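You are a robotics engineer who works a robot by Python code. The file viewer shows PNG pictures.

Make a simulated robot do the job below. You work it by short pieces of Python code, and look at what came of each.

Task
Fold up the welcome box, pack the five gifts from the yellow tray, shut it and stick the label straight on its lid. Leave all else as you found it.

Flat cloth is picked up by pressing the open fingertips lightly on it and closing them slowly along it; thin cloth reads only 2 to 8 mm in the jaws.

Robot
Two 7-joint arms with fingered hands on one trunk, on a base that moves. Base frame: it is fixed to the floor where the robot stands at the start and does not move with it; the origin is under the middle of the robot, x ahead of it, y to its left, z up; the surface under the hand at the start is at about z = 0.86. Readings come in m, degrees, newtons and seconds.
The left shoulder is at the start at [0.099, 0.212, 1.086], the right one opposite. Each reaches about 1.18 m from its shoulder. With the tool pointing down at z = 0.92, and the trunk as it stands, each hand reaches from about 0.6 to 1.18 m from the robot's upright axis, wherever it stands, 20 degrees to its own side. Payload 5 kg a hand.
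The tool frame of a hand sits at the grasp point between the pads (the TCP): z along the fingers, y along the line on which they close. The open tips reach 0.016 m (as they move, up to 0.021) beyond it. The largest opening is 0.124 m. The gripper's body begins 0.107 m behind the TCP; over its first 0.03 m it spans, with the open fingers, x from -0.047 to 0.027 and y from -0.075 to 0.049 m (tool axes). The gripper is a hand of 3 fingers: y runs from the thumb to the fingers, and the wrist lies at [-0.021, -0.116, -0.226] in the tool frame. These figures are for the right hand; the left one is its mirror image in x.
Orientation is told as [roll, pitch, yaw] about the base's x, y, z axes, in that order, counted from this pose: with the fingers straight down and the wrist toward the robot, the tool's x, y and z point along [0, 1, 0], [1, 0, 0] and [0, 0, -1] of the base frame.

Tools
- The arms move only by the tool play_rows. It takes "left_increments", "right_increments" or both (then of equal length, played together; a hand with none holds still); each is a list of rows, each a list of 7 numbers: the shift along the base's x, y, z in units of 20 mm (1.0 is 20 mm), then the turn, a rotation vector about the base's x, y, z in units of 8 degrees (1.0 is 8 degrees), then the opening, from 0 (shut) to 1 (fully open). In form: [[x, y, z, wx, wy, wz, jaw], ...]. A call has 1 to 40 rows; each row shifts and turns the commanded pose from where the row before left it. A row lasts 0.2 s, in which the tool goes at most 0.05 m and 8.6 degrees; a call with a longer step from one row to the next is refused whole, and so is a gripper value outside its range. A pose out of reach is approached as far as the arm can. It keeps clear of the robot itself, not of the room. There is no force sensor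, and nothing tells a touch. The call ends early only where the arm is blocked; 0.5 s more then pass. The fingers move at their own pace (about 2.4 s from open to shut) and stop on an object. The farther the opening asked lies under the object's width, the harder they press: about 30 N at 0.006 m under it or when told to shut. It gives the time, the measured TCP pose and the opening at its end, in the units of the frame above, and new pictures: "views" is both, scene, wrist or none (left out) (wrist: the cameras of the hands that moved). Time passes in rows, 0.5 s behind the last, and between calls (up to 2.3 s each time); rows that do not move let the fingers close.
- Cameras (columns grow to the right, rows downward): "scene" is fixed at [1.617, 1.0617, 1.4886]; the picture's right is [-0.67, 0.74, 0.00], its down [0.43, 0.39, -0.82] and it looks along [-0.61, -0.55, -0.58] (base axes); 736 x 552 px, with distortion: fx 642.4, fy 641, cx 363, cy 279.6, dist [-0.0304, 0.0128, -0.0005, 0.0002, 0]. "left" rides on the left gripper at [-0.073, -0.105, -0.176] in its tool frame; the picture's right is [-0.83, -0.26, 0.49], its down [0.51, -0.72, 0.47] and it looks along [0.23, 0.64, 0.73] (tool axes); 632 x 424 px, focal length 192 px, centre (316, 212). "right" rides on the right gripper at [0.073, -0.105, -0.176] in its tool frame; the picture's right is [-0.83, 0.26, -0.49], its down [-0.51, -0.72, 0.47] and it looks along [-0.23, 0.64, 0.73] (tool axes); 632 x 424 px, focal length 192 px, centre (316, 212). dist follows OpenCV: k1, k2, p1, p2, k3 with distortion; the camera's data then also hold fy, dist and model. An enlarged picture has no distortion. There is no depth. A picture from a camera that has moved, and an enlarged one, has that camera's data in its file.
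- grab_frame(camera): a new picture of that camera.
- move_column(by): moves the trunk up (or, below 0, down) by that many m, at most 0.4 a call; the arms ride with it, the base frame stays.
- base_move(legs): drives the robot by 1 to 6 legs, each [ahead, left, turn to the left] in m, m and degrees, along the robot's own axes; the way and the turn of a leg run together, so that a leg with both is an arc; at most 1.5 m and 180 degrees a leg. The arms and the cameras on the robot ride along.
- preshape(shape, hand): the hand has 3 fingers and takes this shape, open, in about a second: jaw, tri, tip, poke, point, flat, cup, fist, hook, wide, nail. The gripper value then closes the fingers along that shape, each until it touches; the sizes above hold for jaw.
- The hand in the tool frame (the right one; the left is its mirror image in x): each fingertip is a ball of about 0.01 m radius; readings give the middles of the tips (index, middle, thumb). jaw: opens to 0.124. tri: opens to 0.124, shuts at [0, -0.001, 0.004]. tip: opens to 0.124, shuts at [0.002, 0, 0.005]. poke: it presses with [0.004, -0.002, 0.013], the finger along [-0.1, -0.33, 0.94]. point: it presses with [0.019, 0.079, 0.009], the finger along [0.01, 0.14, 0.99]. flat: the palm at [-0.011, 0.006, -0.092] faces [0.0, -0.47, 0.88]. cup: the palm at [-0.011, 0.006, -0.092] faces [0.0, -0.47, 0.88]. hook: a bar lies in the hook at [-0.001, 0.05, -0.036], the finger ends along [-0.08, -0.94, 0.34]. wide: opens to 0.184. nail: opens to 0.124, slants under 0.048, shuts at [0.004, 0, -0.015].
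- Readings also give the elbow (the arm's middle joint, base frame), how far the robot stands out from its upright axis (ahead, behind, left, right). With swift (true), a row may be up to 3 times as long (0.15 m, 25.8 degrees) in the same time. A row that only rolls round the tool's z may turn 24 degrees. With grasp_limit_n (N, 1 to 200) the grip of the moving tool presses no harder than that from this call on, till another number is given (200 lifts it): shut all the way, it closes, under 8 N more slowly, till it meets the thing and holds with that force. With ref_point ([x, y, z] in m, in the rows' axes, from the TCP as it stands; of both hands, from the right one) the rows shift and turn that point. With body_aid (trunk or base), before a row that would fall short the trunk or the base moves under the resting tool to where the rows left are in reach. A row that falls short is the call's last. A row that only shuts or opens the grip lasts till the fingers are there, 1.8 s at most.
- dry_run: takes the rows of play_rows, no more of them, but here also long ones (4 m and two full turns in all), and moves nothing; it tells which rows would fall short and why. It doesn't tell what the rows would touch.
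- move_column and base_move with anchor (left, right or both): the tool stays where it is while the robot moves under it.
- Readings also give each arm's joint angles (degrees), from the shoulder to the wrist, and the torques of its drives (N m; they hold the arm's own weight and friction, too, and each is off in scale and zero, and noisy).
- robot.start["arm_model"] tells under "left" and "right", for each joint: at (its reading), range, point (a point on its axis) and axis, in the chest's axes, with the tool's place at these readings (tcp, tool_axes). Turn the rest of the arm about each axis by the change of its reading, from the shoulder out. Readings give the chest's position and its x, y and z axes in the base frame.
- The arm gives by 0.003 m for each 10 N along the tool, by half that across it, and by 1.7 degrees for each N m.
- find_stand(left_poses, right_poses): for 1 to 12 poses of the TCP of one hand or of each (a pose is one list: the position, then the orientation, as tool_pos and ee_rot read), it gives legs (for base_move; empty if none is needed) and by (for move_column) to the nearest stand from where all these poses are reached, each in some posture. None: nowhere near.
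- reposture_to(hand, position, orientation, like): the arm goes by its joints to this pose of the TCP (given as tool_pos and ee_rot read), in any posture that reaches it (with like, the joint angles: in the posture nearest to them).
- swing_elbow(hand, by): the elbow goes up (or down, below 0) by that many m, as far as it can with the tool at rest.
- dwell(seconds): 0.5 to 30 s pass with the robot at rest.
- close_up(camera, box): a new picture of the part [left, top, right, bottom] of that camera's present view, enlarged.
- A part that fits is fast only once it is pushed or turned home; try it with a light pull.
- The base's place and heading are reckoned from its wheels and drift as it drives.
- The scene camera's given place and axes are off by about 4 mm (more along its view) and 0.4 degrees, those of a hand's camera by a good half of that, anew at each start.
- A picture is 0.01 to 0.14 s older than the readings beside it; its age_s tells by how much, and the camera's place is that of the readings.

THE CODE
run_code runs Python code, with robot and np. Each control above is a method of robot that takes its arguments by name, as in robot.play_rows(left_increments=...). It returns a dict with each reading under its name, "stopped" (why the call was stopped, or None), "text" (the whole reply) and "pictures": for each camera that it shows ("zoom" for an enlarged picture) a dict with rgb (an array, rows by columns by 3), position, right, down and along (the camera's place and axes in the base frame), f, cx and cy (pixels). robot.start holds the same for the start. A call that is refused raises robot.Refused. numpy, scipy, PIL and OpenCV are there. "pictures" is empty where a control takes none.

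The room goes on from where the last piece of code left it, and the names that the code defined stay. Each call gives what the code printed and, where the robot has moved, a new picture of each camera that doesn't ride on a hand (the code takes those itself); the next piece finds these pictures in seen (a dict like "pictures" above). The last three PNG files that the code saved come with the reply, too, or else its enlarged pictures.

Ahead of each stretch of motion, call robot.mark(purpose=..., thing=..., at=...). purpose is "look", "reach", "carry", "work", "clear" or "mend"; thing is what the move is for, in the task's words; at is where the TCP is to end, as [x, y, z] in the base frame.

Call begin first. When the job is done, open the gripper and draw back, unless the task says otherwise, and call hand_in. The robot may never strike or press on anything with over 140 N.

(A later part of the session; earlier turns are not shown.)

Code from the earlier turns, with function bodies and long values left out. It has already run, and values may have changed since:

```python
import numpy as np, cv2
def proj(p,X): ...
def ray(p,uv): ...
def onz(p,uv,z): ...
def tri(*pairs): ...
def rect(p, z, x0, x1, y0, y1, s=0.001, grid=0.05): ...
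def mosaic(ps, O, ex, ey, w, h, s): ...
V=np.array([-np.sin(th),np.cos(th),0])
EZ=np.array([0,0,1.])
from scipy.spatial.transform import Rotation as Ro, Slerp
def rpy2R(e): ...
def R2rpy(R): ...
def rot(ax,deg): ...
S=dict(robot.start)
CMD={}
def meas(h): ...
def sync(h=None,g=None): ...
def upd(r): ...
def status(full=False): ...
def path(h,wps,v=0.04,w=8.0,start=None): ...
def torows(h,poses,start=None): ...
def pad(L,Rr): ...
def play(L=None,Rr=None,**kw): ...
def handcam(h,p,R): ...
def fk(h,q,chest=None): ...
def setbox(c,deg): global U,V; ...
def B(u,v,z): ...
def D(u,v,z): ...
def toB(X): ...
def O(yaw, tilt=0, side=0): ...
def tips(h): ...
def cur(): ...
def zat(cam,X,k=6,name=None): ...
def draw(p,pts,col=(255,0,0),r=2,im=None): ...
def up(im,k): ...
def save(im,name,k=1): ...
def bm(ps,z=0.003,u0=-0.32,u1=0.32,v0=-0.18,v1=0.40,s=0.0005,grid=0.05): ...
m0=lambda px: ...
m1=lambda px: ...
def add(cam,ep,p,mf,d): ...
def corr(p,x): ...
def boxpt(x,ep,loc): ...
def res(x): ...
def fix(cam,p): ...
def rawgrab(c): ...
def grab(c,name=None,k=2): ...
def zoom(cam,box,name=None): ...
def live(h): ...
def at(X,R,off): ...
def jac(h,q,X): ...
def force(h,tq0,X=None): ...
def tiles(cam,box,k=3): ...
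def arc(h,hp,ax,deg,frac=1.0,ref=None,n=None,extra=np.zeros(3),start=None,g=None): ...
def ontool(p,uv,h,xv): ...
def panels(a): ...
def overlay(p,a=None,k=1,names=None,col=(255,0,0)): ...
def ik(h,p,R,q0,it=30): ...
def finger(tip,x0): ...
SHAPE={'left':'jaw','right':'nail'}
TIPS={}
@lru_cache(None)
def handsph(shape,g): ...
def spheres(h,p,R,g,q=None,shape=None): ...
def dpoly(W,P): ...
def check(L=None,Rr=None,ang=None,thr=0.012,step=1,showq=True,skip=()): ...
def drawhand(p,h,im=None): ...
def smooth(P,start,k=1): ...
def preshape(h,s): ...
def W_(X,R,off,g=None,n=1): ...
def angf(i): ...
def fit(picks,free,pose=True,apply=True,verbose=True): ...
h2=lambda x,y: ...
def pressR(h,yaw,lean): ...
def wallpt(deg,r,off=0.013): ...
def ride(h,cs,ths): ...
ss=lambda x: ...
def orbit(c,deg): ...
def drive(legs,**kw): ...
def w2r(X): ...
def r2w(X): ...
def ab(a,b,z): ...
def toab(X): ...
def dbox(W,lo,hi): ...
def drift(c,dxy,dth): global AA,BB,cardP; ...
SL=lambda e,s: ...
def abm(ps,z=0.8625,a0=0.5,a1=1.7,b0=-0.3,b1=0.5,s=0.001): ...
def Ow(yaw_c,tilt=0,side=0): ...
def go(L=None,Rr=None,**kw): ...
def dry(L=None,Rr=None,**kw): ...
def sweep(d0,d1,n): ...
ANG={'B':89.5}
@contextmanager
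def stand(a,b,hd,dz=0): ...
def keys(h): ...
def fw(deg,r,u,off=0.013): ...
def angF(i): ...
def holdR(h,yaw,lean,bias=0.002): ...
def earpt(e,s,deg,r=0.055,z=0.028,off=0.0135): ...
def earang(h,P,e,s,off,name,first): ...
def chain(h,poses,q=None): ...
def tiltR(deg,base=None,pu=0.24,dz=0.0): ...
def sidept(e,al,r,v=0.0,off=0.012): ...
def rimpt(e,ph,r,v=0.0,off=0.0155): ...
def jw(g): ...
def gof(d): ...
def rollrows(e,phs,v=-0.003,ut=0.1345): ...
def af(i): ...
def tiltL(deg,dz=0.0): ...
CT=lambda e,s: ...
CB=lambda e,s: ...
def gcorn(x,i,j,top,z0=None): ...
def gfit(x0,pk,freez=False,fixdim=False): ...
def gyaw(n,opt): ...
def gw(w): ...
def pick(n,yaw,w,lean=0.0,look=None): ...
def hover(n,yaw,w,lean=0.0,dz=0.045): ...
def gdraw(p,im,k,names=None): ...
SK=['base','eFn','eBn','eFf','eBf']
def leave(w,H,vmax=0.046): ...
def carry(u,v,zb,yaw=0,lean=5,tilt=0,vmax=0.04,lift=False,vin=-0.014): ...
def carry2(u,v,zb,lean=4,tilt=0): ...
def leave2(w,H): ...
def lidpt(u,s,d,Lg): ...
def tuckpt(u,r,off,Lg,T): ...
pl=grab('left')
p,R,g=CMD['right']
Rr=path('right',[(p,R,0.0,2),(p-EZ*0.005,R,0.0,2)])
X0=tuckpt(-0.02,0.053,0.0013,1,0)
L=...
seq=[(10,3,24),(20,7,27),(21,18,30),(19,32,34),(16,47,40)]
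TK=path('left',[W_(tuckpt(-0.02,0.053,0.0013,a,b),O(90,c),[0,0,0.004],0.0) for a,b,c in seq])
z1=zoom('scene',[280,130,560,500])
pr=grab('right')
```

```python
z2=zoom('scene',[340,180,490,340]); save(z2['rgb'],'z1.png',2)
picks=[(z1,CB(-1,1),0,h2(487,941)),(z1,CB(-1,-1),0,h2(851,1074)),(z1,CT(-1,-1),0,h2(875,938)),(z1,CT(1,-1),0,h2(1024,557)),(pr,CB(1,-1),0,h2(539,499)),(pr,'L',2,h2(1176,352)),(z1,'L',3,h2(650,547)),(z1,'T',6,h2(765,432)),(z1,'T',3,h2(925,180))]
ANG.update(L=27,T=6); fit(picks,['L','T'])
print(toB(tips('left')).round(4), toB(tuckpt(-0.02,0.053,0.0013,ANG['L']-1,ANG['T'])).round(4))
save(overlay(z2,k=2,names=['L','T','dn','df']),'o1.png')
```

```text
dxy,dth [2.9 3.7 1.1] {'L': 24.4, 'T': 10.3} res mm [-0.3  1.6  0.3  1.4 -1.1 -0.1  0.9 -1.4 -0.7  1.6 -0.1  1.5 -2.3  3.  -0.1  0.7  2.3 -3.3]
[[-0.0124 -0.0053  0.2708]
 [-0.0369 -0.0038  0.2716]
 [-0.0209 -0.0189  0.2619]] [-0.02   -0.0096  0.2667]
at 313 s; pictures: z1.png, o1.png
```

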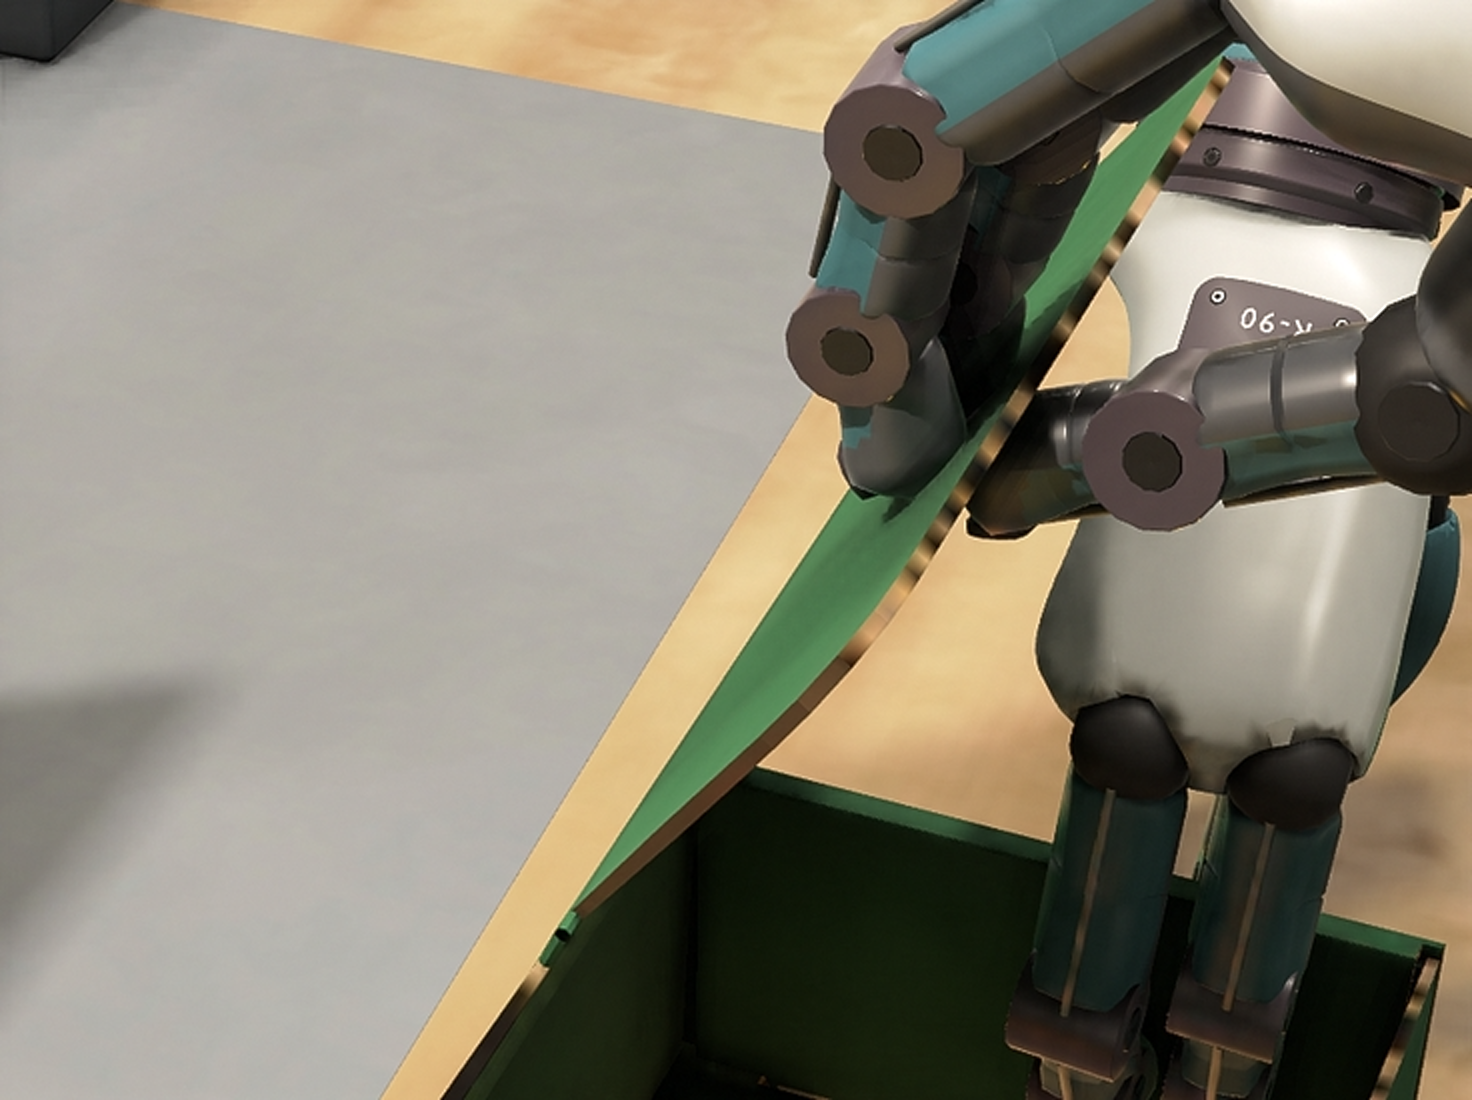

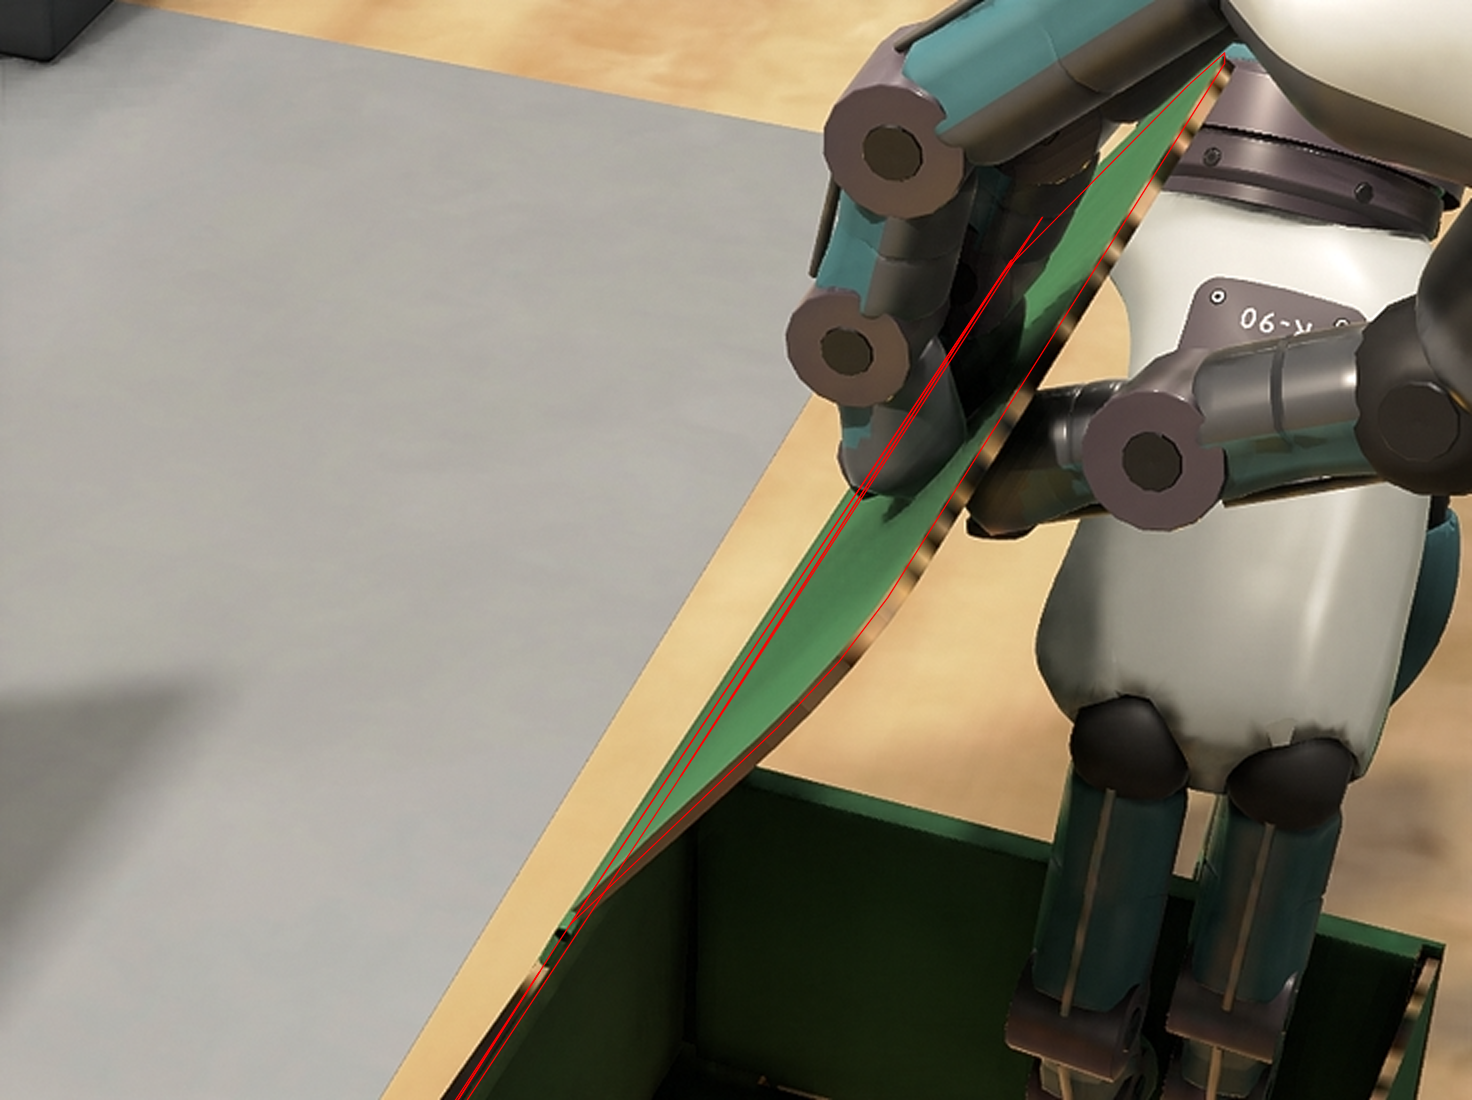

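```python
seq=[(22,18,48),(19,29,56),(15,41,63),(10,54,70),(4,67,76),(-2,79,81),(-8,90,85),(-13,100,88)]
TK=path('left',[W_(tuckpt(-0.023,0.052,0.0013,a,b)-EZ*0.002,O(89,c),[0,0,0.003],0.0) for a,b,c in seq])
print(len(TK)); check(TK,None,ang=lambda i:dict(ANG,L=seq[min(i,7)][0]+1,T=seq[min(i,7)][1]),thr=0.01,skip=SK+['T']); dry(TK)
robot.mark(purpose='mend',thing='tuck flap of the lid',at=TK[-1][0].tolist())
go(TK[:4]); status()
ANG.update(L=11,T=54)
z1=zoom('scene',[280,130,560,500]); save(overlay(z1,k=2,names=['base','L','T','dn','df']),'o1.png')
```

```text
9
('right', 'Sf') rows 0-8 min -1 mm at 0 th2 ['th2']
('right', 'If') rows 0-8 min -8 mm at 0 mid3 ['mid3']
left 9 q [ 92.  39. -99. 116. -64. -89. 106.] elbowB [-0.4643 -0.2715  0.2391]
every row is in reach
every row is in reach
t 314.2 stopped None
left [1.1479 0.7849 1.1261] [ -0.4 -63.2 -71. ] w 0.005 err mm [-1.7  4.5  7.1] deg [-0.2  0.1 -0.7]
   q [97.9, 43.8, -93.1, 136.3, -29.9, -91.3, 91.3] elb [1.4982, 1.1984, 1.1484]
right [1.0046 0.759  0.9034] [-0.3 -0.1 19.4] w 0.0067 err mm [0.2 0.7 1.2] deg [-0.3 -0.2  0.2]
   q [96.6, 49.7, -81.4, 104.8, 100.4, -57.5, -41.7] elb [0.4861, 0.8446, 1.1551]
at 314 s; pictures: scene, o1.png
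```

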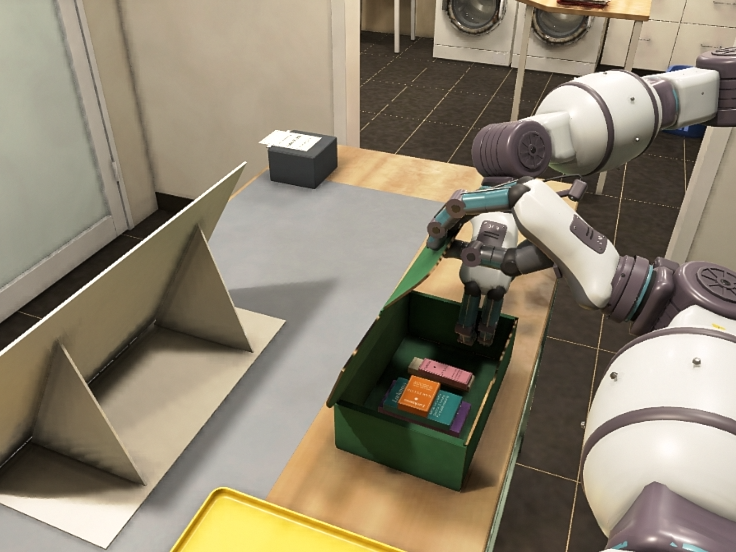

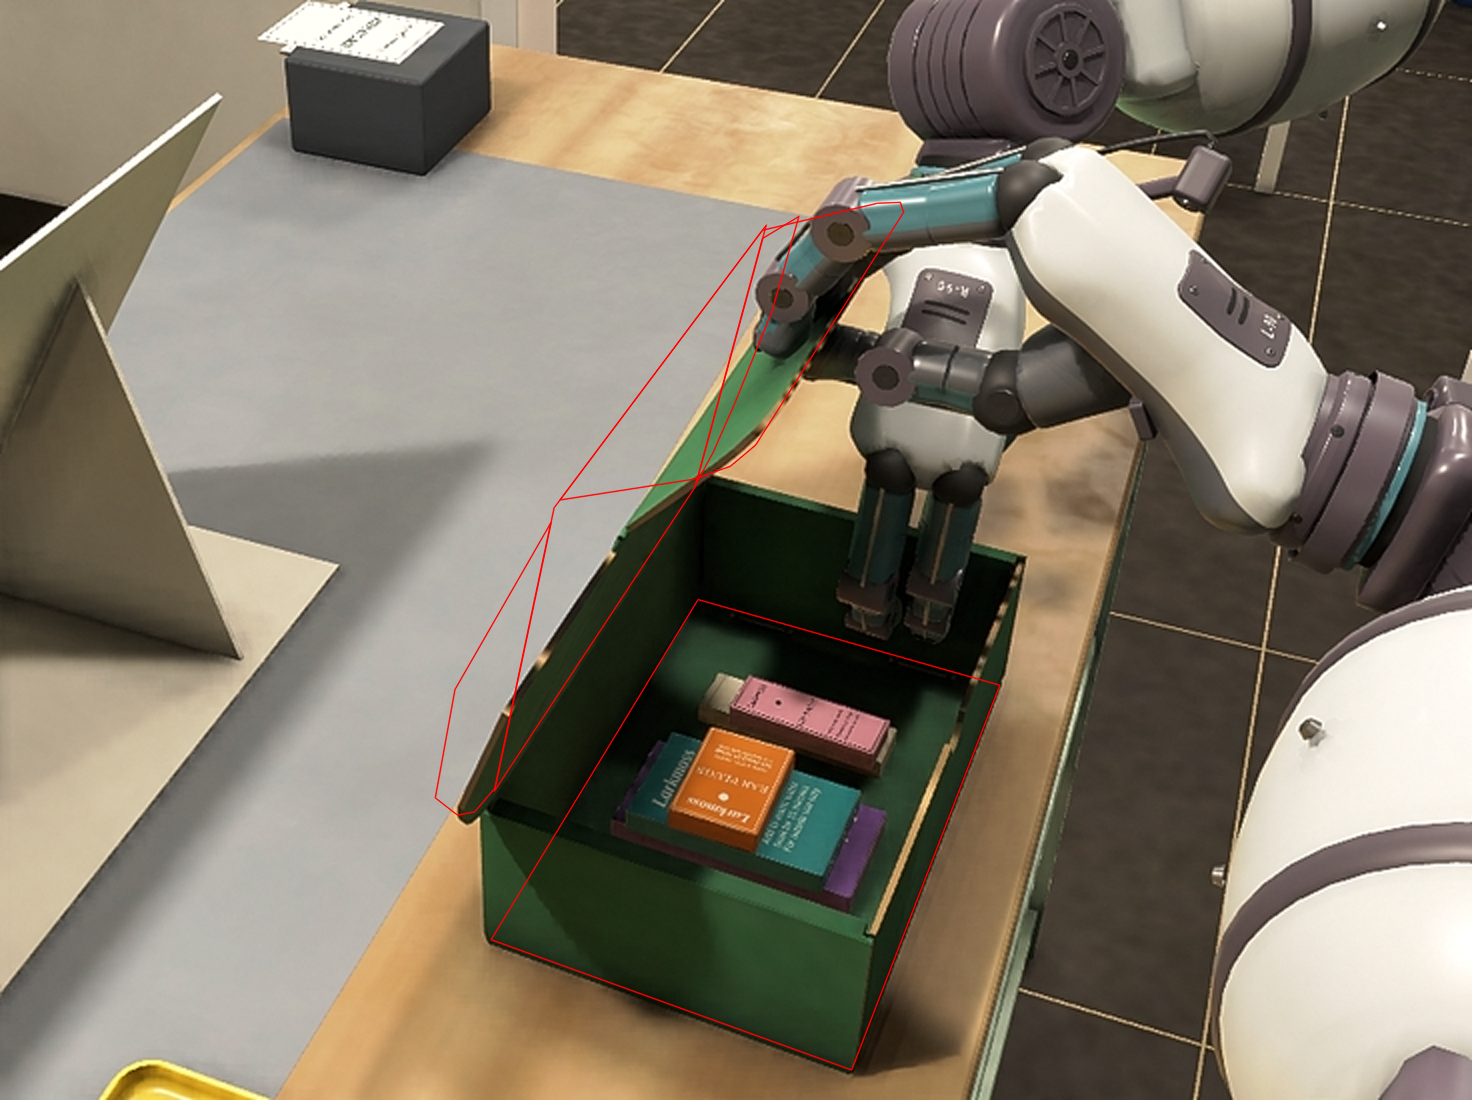

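```python
robot.mark(purpose='work',thing='tuck flap of the lid',at=TK[-1][0].tolist())
go(TK[4:]); status()
ANG.update(L=-12,T=100)
z1=zoom('scene',[280,130,560,500]); save(overlay(z1,k=2,names=['base','L','T','dn','df']),'o1.png')
```

```text
every row is in reach
t 315.7 stopped None
left [1.1737 0.7216 1.0949] [-13.8 -88.3 -57.1] w 0.0042 err mm [1.8 1.4 2. ] deg [-0.5  0.3 -0.2]
   q [92.1, 39.5, -99.4, 115.9, -63.9, -89.3, 107.0] elb [1.473, 1.1823, 1.1031]
right [1.0047 0.7583 0.9032] [-0.3  0.  19.4] w 0.007 err mm [0.3 0.  1. ] deg [-0.3 -0.1  0.2]
   q [96.4, 49.7, -81.4, 104.7, 100.3, -57.5, -41.8] elb [0.485, 0.8483, 1.155]
at 316 s; pictures: scene, o1.png
```

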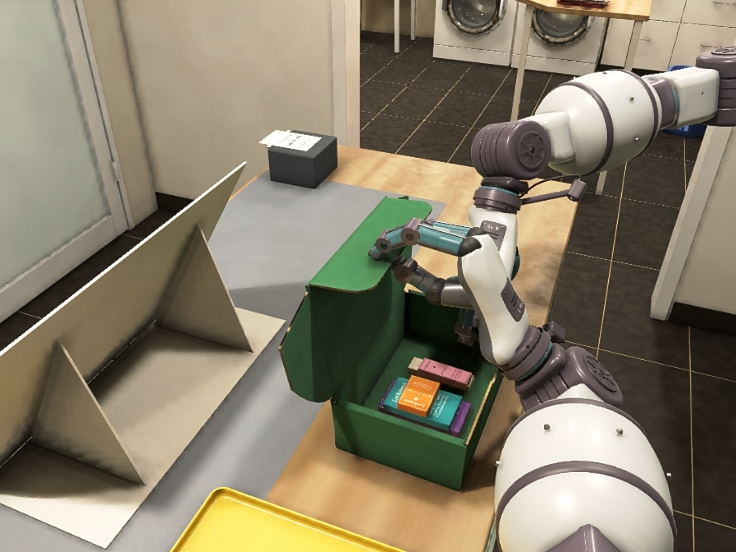

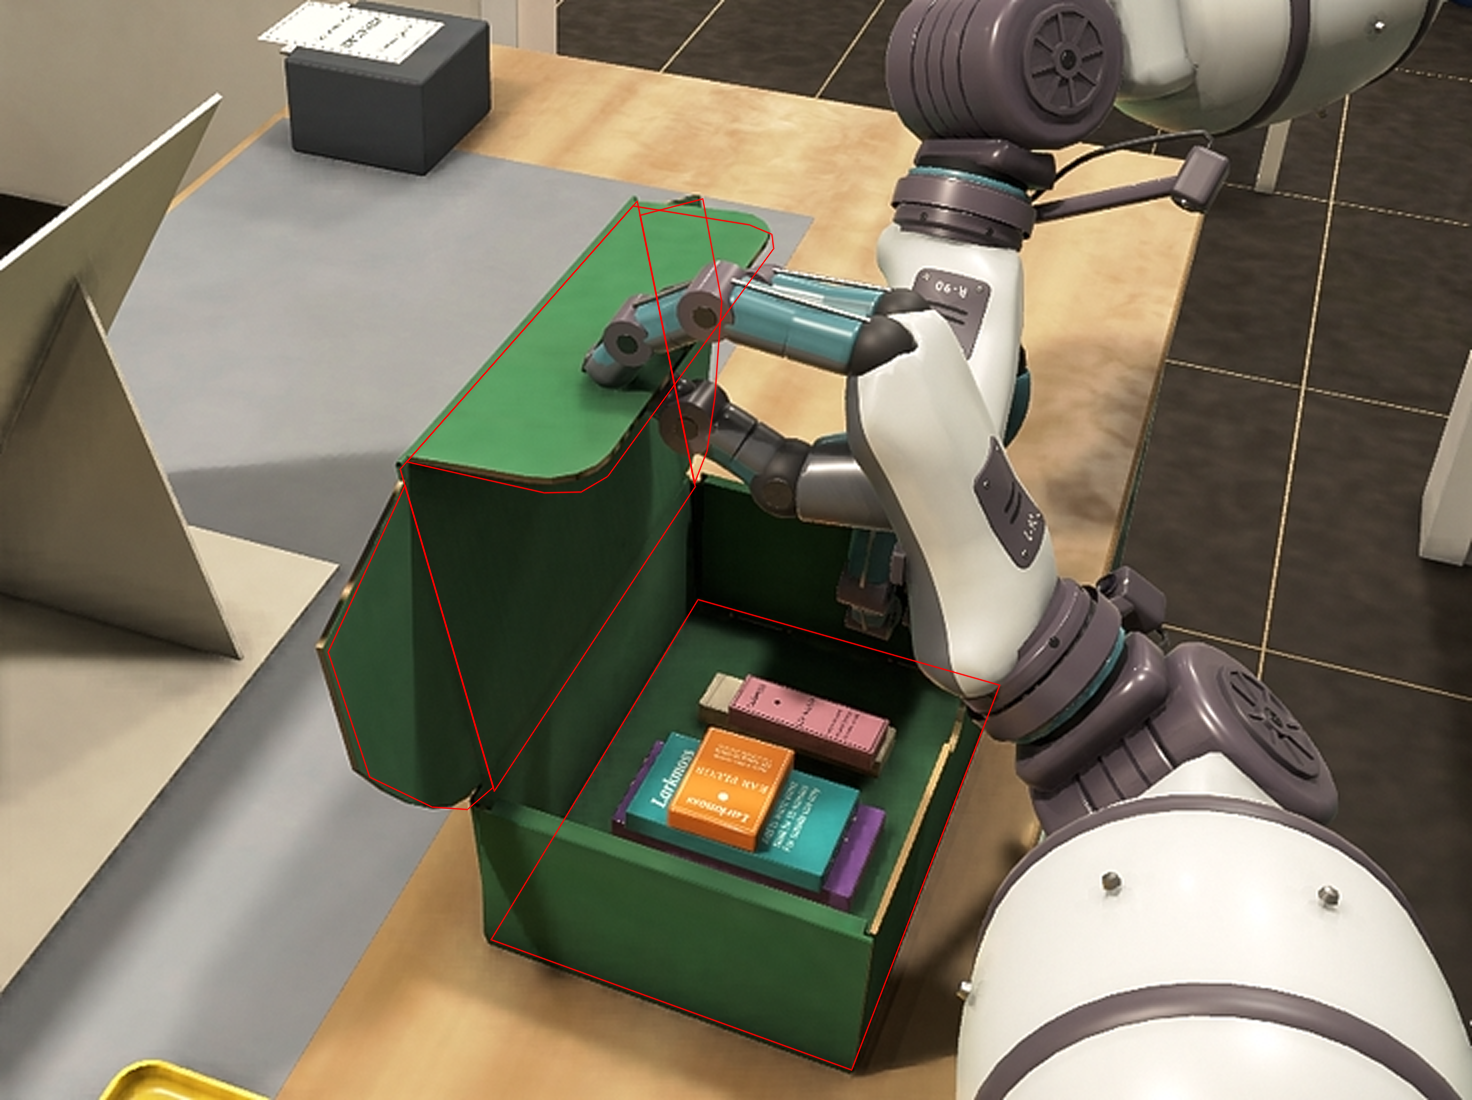

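```python
import inspect
ps=robot.grab_frame(camera='scene')['pictures']['scene']
pl=robot.grab_frame(camera='left')['pictures']['left']
pr=robot.grab_frame(camera='right')['pictures']['right']
from PIL import Image
Image.fromarray(ps['rgb']).resize((1472,1104),Image.LANCZOS).save('s.png')
Image.fromarray(pl['rgb']).resize((1264,848),Image.LANCZOS).save('l.png')
Image.fromarray(pr['rgb']).resize((1264,848),Image.LANCZOS).save('r.png')
```

```text
at 316 s; pictures: s.png, l.png, r.png
```

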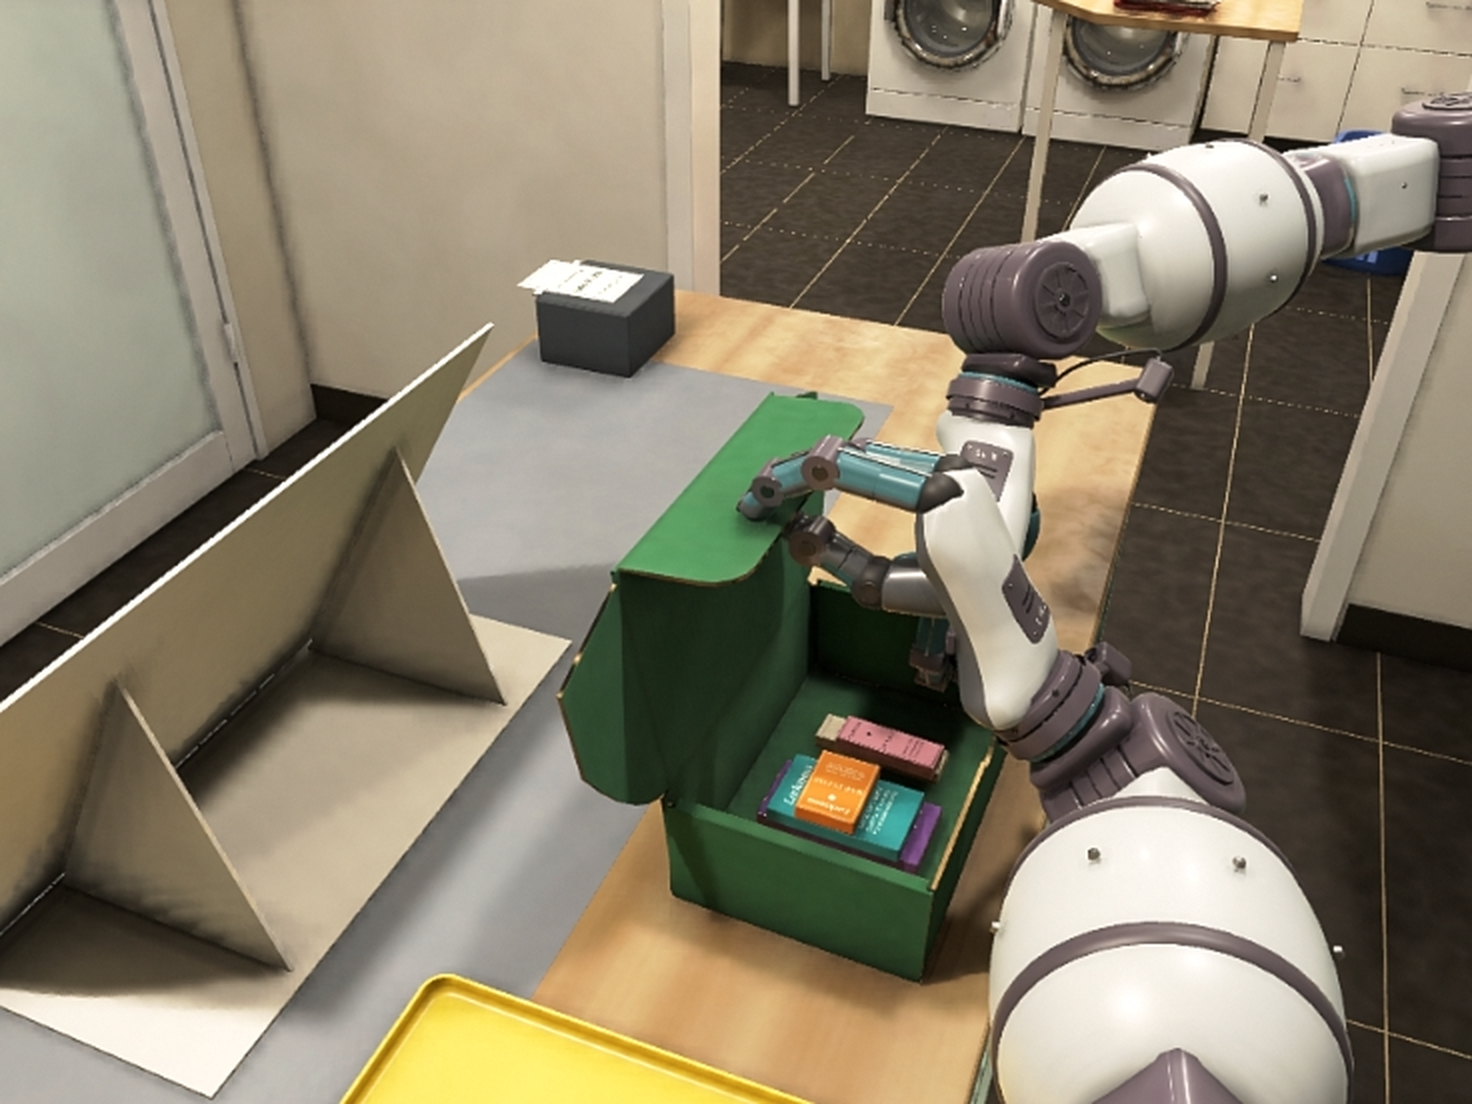

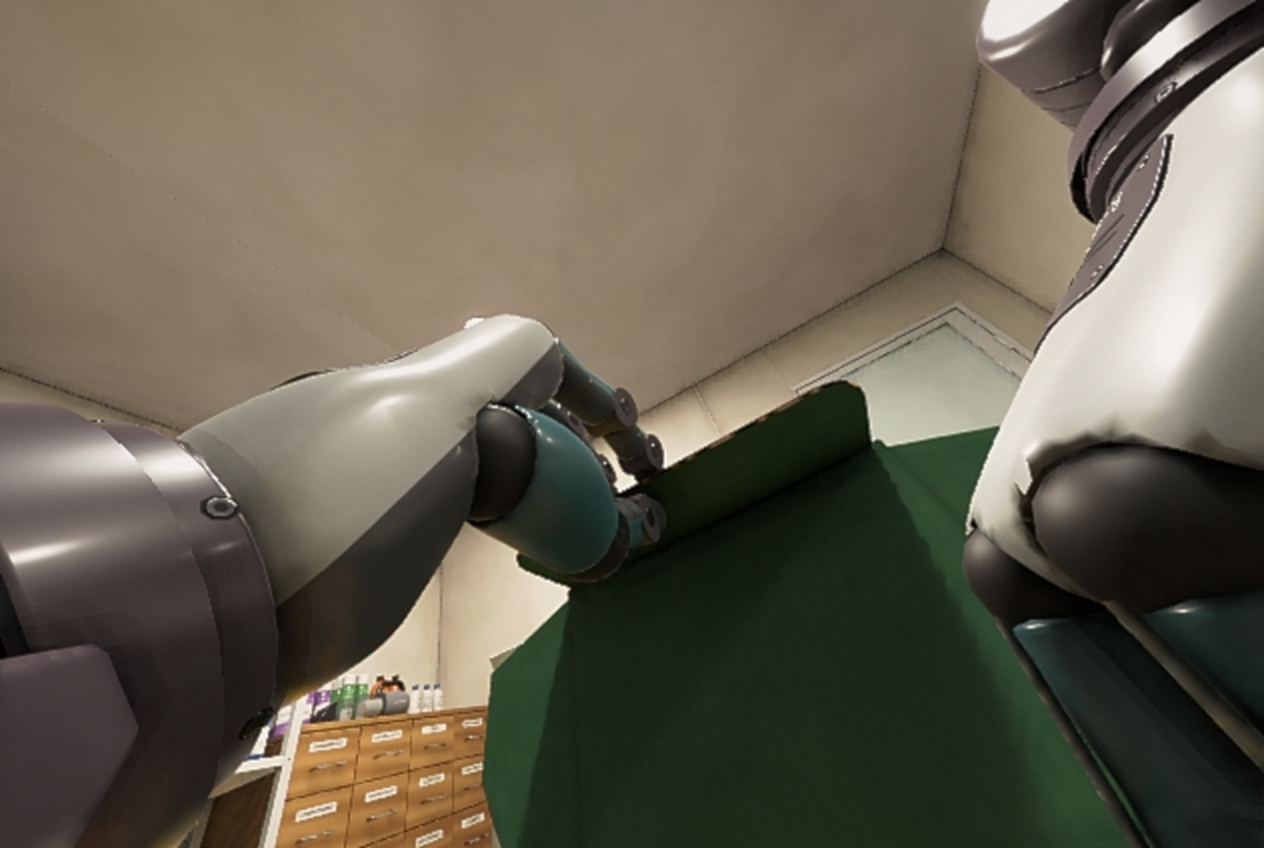

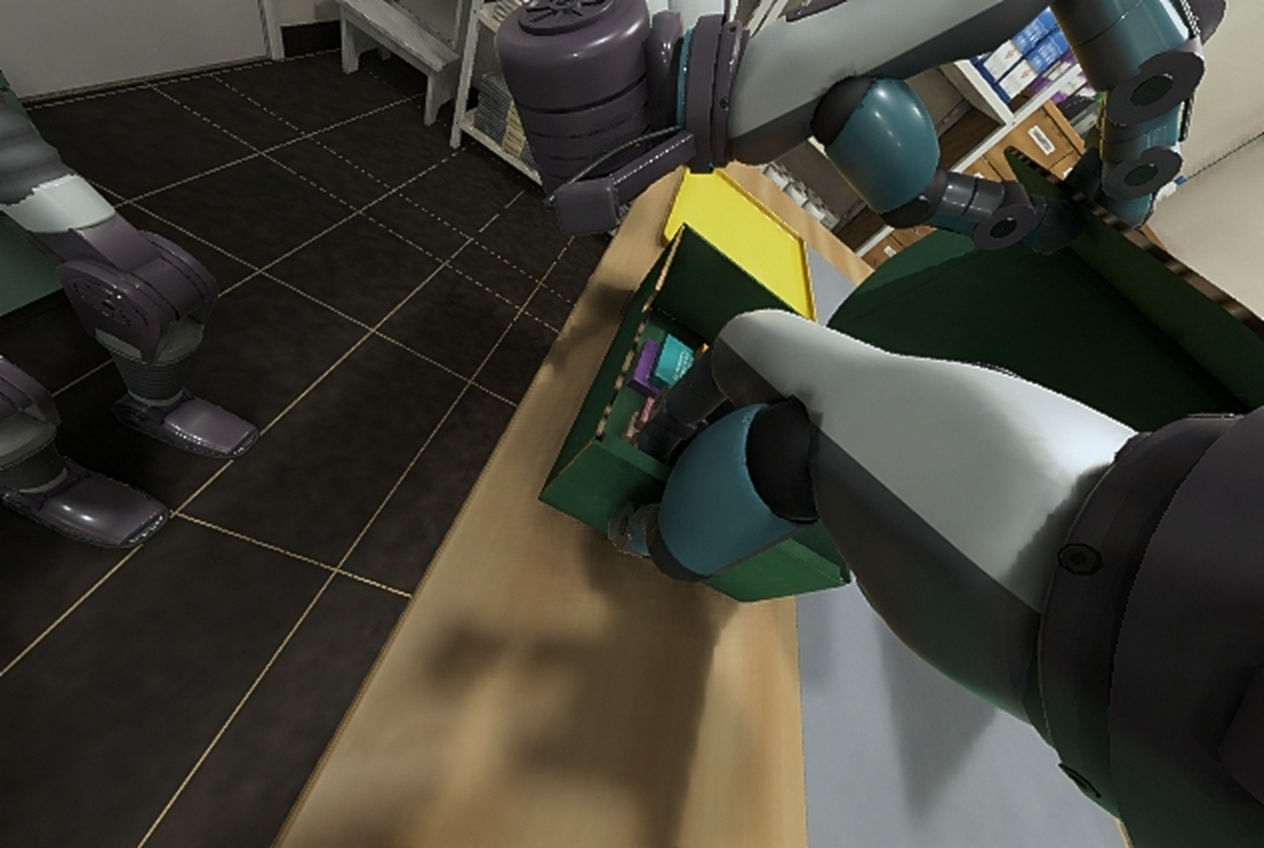

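```python
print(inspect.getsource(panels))
import re
src=inspect.getsource(check)
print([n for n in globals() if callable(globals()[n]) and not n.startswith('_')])
print(SK, TIPS, SHAPE)
status(True)
```

```text
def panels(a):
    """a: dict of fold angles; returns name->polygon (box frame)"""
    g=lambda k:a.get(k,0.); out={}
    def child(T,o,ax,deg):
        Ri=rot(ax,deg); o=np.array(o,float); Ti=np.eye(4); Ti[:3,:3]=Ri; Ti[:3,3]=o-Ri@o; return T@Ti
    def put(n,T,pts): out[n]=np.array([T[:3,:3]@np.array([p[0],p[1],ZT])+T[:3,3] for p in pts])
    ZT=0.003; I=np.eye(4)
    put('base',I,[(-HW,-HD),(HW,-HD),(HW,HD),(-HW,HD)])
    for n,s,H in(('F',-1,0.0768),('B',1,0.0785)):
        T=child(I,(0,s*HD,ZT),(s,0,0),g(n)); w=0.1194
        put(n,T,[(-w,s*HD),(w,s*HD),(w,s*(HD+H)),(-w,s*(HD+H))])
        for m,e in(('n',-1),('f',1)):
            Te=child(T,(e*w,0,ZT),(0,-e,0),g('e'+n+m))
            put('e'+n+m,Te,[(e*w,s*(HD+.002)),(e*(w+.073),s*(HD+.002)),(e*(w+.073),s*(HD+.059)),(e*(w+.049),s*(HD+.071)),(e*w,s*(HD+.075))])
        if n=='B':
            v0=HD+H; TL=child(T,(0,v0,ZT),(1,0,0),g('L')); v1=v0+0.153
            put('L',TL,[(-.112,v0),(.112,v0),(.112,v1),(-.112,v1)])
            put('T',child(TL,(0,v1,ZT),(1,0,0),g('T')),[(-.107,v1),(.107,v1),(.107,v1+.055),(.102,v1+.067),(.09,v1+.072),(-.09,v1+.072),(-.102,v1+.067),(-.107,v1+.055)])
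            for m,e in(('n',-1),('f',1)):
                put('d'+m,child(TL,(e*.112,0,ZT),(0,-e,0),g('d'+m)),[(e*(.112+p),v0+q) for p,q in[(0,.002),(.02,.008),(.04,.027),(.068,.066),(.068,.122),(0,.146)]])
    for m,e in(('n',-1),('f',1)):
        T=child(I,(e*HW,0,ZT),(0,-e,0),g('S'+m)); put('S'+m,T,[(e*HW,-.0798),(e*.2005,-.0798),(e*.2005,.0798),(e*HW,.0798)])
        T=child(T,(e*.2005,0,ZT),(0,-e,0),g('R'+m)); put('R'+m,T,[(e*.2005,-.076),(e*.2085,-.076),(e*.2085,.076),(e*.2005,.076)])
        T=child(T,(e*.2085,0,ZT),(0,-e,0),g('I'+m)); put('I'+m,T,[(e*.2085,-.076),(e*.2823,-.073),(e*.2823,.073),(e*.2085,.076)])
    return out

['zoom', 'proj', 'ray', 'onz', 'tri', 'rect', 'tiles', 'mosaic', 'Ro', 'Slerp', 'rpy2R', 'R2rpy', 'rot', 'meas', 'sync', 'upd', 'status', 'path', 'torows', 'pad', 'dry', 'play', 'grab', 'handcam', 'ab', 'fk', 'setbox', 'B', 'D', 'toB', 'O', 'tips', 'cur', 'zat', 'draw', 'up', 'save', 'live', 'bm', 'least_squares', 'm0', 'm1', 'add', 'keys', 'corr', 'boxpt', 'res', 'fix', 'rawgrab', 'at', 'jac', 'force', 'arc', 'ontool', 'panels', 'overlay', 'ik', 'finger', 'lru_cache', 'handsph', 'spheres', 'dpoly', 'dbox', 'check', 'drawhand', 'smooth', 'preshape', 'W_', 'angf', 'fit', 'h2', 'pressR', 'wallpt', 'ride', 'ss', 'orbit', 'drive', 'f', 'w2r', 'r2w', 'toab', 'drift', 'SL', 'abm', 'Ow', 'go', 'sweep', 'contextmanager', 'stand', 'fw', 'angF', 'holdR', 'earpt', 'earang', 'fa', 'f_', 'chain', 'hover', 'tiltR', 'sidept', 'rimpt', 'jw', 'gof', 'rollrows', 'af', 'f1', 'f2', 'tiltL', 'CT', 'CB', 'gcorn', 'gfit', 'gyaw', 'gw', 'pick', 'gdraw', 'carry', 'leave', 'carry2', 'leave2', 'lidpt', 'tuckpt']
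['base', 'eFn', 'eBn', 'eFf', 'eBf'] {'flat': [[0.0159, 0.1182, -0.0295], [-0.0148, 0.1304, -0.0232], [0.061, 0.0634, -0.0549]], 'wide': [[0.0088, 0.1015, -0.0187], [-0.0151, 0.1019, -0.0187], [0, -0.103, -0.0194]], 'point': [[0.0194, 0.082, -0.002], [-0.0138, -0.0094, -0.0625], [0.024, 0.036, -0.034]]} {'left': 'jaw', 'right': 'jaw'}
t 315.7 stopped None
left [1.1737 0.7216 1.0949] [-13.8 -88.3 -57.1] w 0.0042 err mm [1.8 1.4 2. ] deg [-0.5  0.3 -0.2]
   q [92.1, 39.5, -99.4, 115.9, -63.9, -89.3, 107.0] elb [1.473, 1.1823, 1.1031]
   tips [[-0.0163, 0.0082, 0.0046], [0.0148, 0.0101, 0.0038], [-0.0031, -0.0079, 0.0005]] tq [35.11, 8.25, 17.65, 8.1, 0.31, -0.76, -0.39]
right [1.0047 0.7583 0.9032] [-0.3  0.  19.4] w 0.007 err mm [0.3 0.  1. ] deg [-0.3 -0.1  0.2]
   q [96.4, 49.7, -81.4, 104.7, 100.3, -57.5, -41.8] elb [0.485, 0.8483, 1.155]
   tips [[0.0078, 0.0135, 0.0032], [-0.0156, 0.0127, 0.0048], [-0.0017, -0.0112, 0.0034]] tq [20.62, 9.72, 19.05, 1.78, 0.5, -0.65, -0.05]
at 316 s; pictures: none, as the robot has not moved
```

```python
def thb(g): return np.array([0,-(0.0105+0.0615*g),0.003])
def flappt(e,th,p,s,off,Lg=0):
    t=np.radians(th); return lidpt(e*(0.112+p*np.cos(t)+off*np.sin(t)),s,p*np.sin(t)-off*np.cos(t),Lg)
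p0,R0l,_=CMD['left']; print(toB(p0))
Rs=O(70,0,-65); sF=0.078
Rm=Slerp([0,1],Ro.from_matrix([R0l,Rs]))
L1=path('left',[(p0+D(0,-0.004,0.004),R0l,0.35,5),(p0+D(-0.005,-0.018,0.014),R0l,0.7,4)])
st=L1[-1]
wp=[(p0+D(-0.05,-0.075,0.02),Rm(0.15).as_matrix(),0.7,3),(B(-0.18,-0.02,0.235),Rm(0.5).as_matrix(),0.7),(B(-0.235,0.07,0.205),Rm(0.8).as_matrix(),0.7),
    W_(flappt(-1,0,0.10,sF+0.012,0.03),Rs,thb(0.7),0.7),W_(flappt(-1,0,0.05,sF,0.024),Rs,thb(0.7),0.7,3)]
L2=smooth(path('left',wp,start=st,v=0.035),st)
LL=L1+L2
def angr(i):
    a=dict(ANG); f=min(1,(i+1)/7); a.update(L=-12+12*f,T=97-45*f); return a
check(LL,None,angr,thr=0.015,skip=SK)
dry(LL)
print(chain('left',[(str(i),LL[i][0],LL[i][1]) for i in (10,15,20,len(LL)-1)]))
```

```text
[-0.0231  0.0591  0.2327]
('left', 'T') rows 0-10 min -3 mm at 0 idx3 ['idx3', 'mid3']
('right', 'Sf') rows 0-28 min -1 mm at 0 th2 ['th2']
('right', 'If') rows 0-28 min -8 mm at 0 mid3 ['mid3']
('left', 'dn') rows 27-28 min 12 mm at 28 th2 ['th2']
left 29 q [ 118.   46. -116.   71.    4.   44.  152.] elbowB [-0.5104 -0.2739  0.4002]
every row is in reach
[('10', [93, 50, -99, 130, -56, -84, 109], 0, 14), ('15', [101, 73, -97, 136, -34, -48, 130], 0, 8), ('20', [117, 76, -106, 114, -6, 2, 133], 0, 30), ('28', [117, 46, -115, 71, 3, 44, 153], 0, 19)]
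at 316 s; pictures: scene
```

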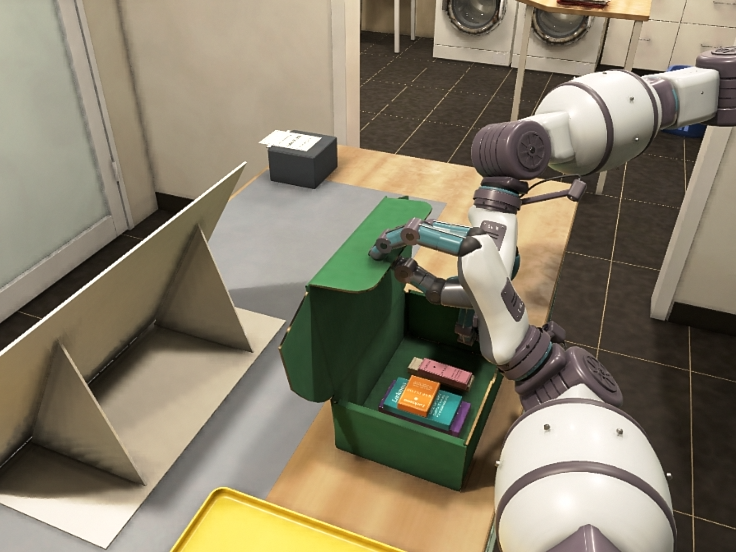

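```python
robot.mark(purpose='clear',thing='welcome box (tuck flap)',at=[float(x) for x in LL[11][0]])
go(LL[:12])
robot.mark(purpose='reach',thing='welcome box (left dust flap)',at=[float(x) for x in LL[-4][0]])
go(LL[12:-3]); status()
ANG.update(L=0,T=52)
ps=grab('scene'); pl=grab('left'); pr=grab('right')
z=zoom('scene',[240,140,560,500]); save(overlay(z,None,1,['L','T','dn','df','Sn','F']),'s.png'); save(overlay(pl,None,2,['L','T','dn','df','Sn','B']),'l.png'); save(overlay(pr,None,2,['L','T','dn','df','Sf','F']),'r.png')
```

```text
every row is in reach
every row is in reach
t 322.7 stopped None
left [1.3685 0.6934 1.035 ] [-65.1  -0.2 -89.6] w 0.0864 err mm [2.6 1.2 0.3] deg [-0.2  0.1  0.1]
   q [117.4, 49.2, -113.7, 69.3, 0.6, 49.4, 154.2] elb [1.526, 1.2232, 1.2581]
right [1.0046 0.7584 0.9029] [-0.2  0.  19.4] w 0.0075 err mm [0.2 0.1 0.7] deg [-0.2 -0.1  0.2]
   q [96.6, 49.8, -81.4, 104.8, 100.4, -57.7, -41.7] elb [0.485, 0.8483, 1.155]
at 323 s; pictures: scene, s.png, l.png, r.png
```

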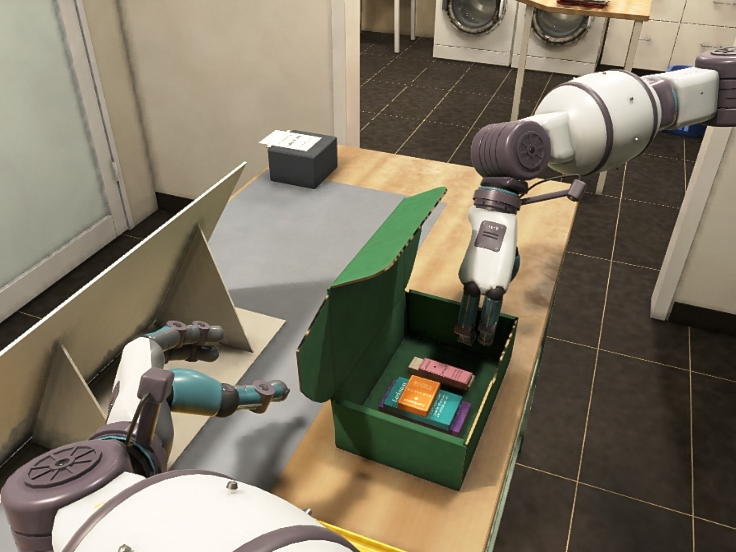

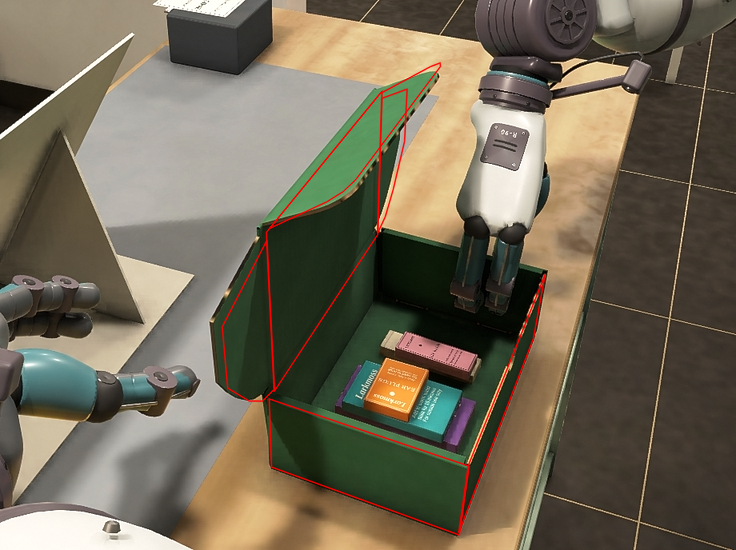

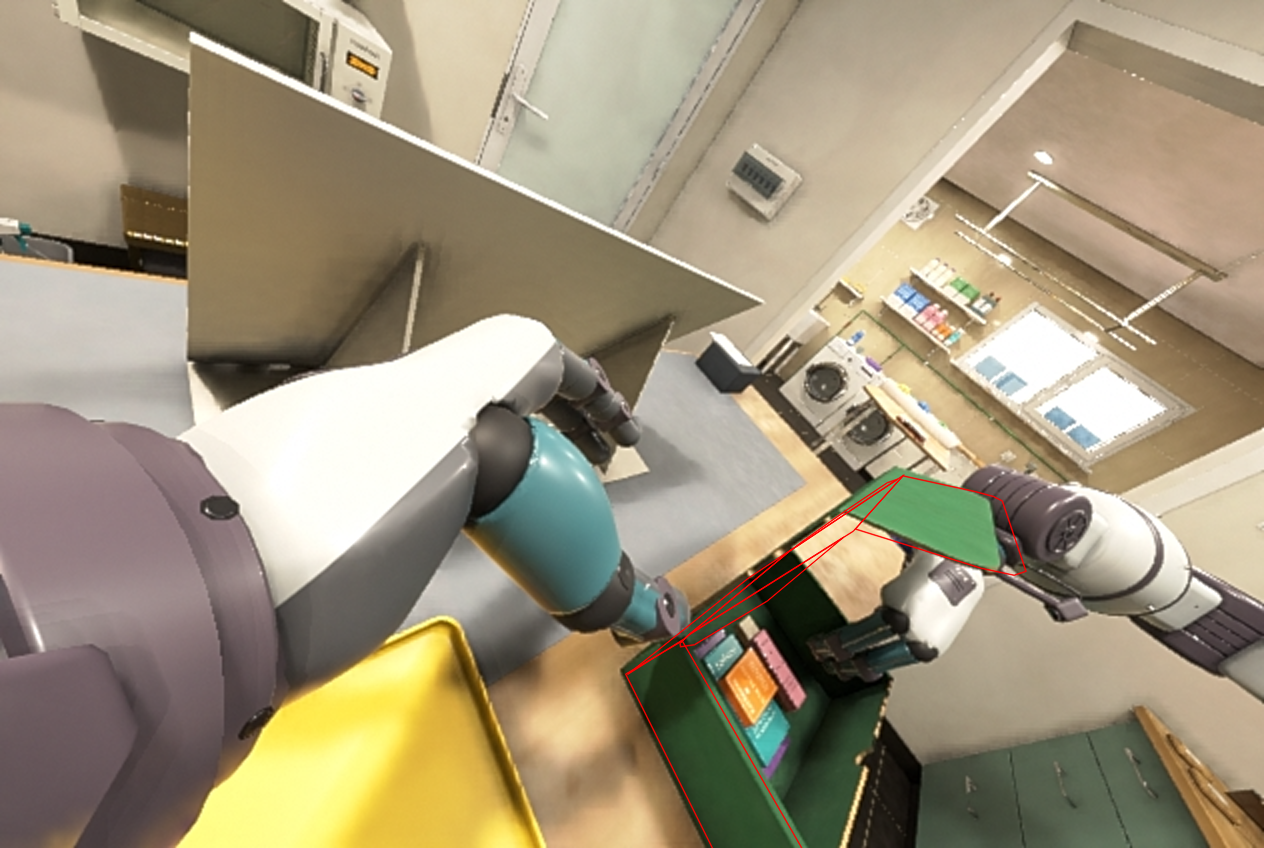

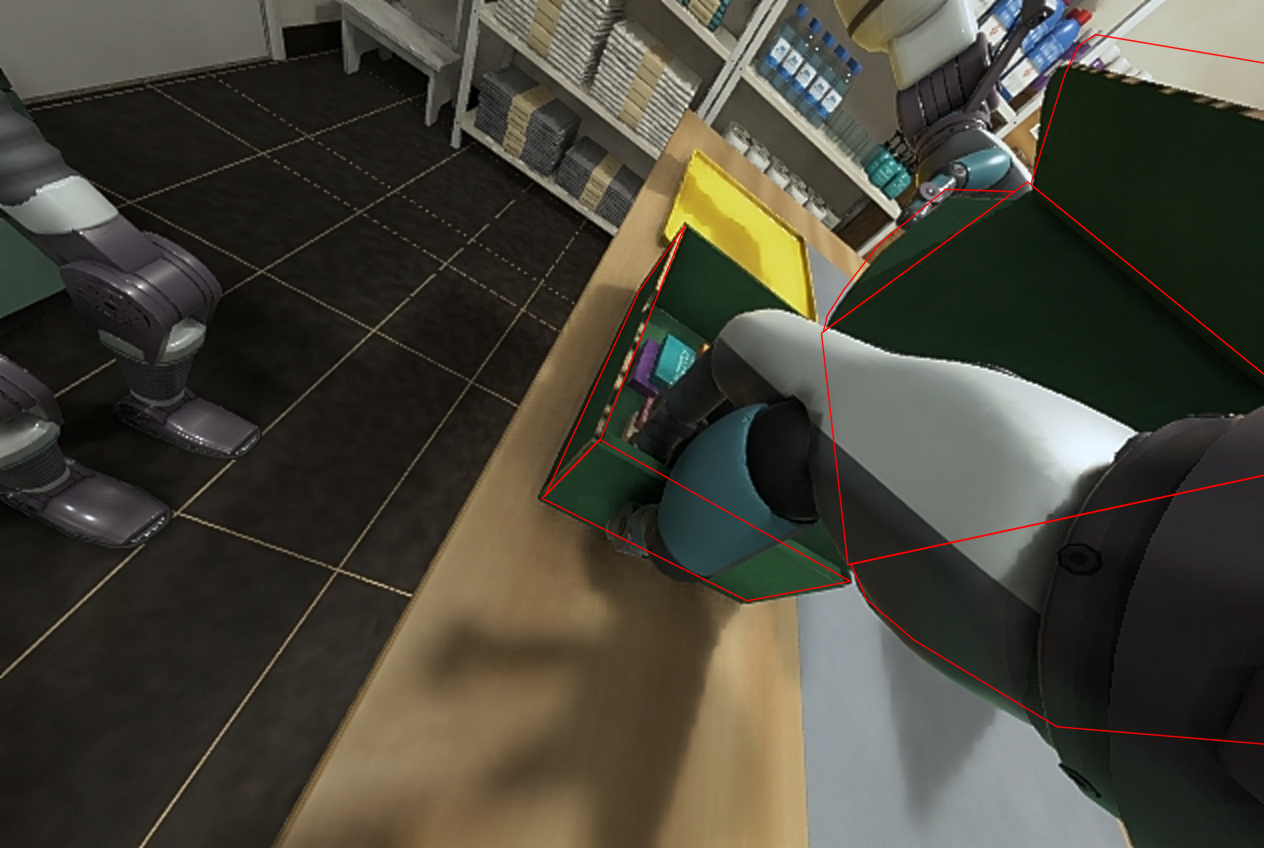

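```python
zl=zoom('left',[390,205,540,305]); save(overlay(zl,None,2,['L','T','dn']),'l.png')
zs=zoom('scene',[285,175,465,345]); save(overlay(zs,None,2,['L','T','dn','df']),'s.png')
zr=zoom('right',[440,10,632,140]); save(overlay(zr,None,2,['L','T','dn']),'r.png')
print(zl['rgb'].shape,zs['rgb'].shape,zr['rgb'].shape)
```

```text
(424, 632, 3) (550, 736, 3) (424, 632, 3)
at 323 s; pictures: l.png, s.png, r.png
```

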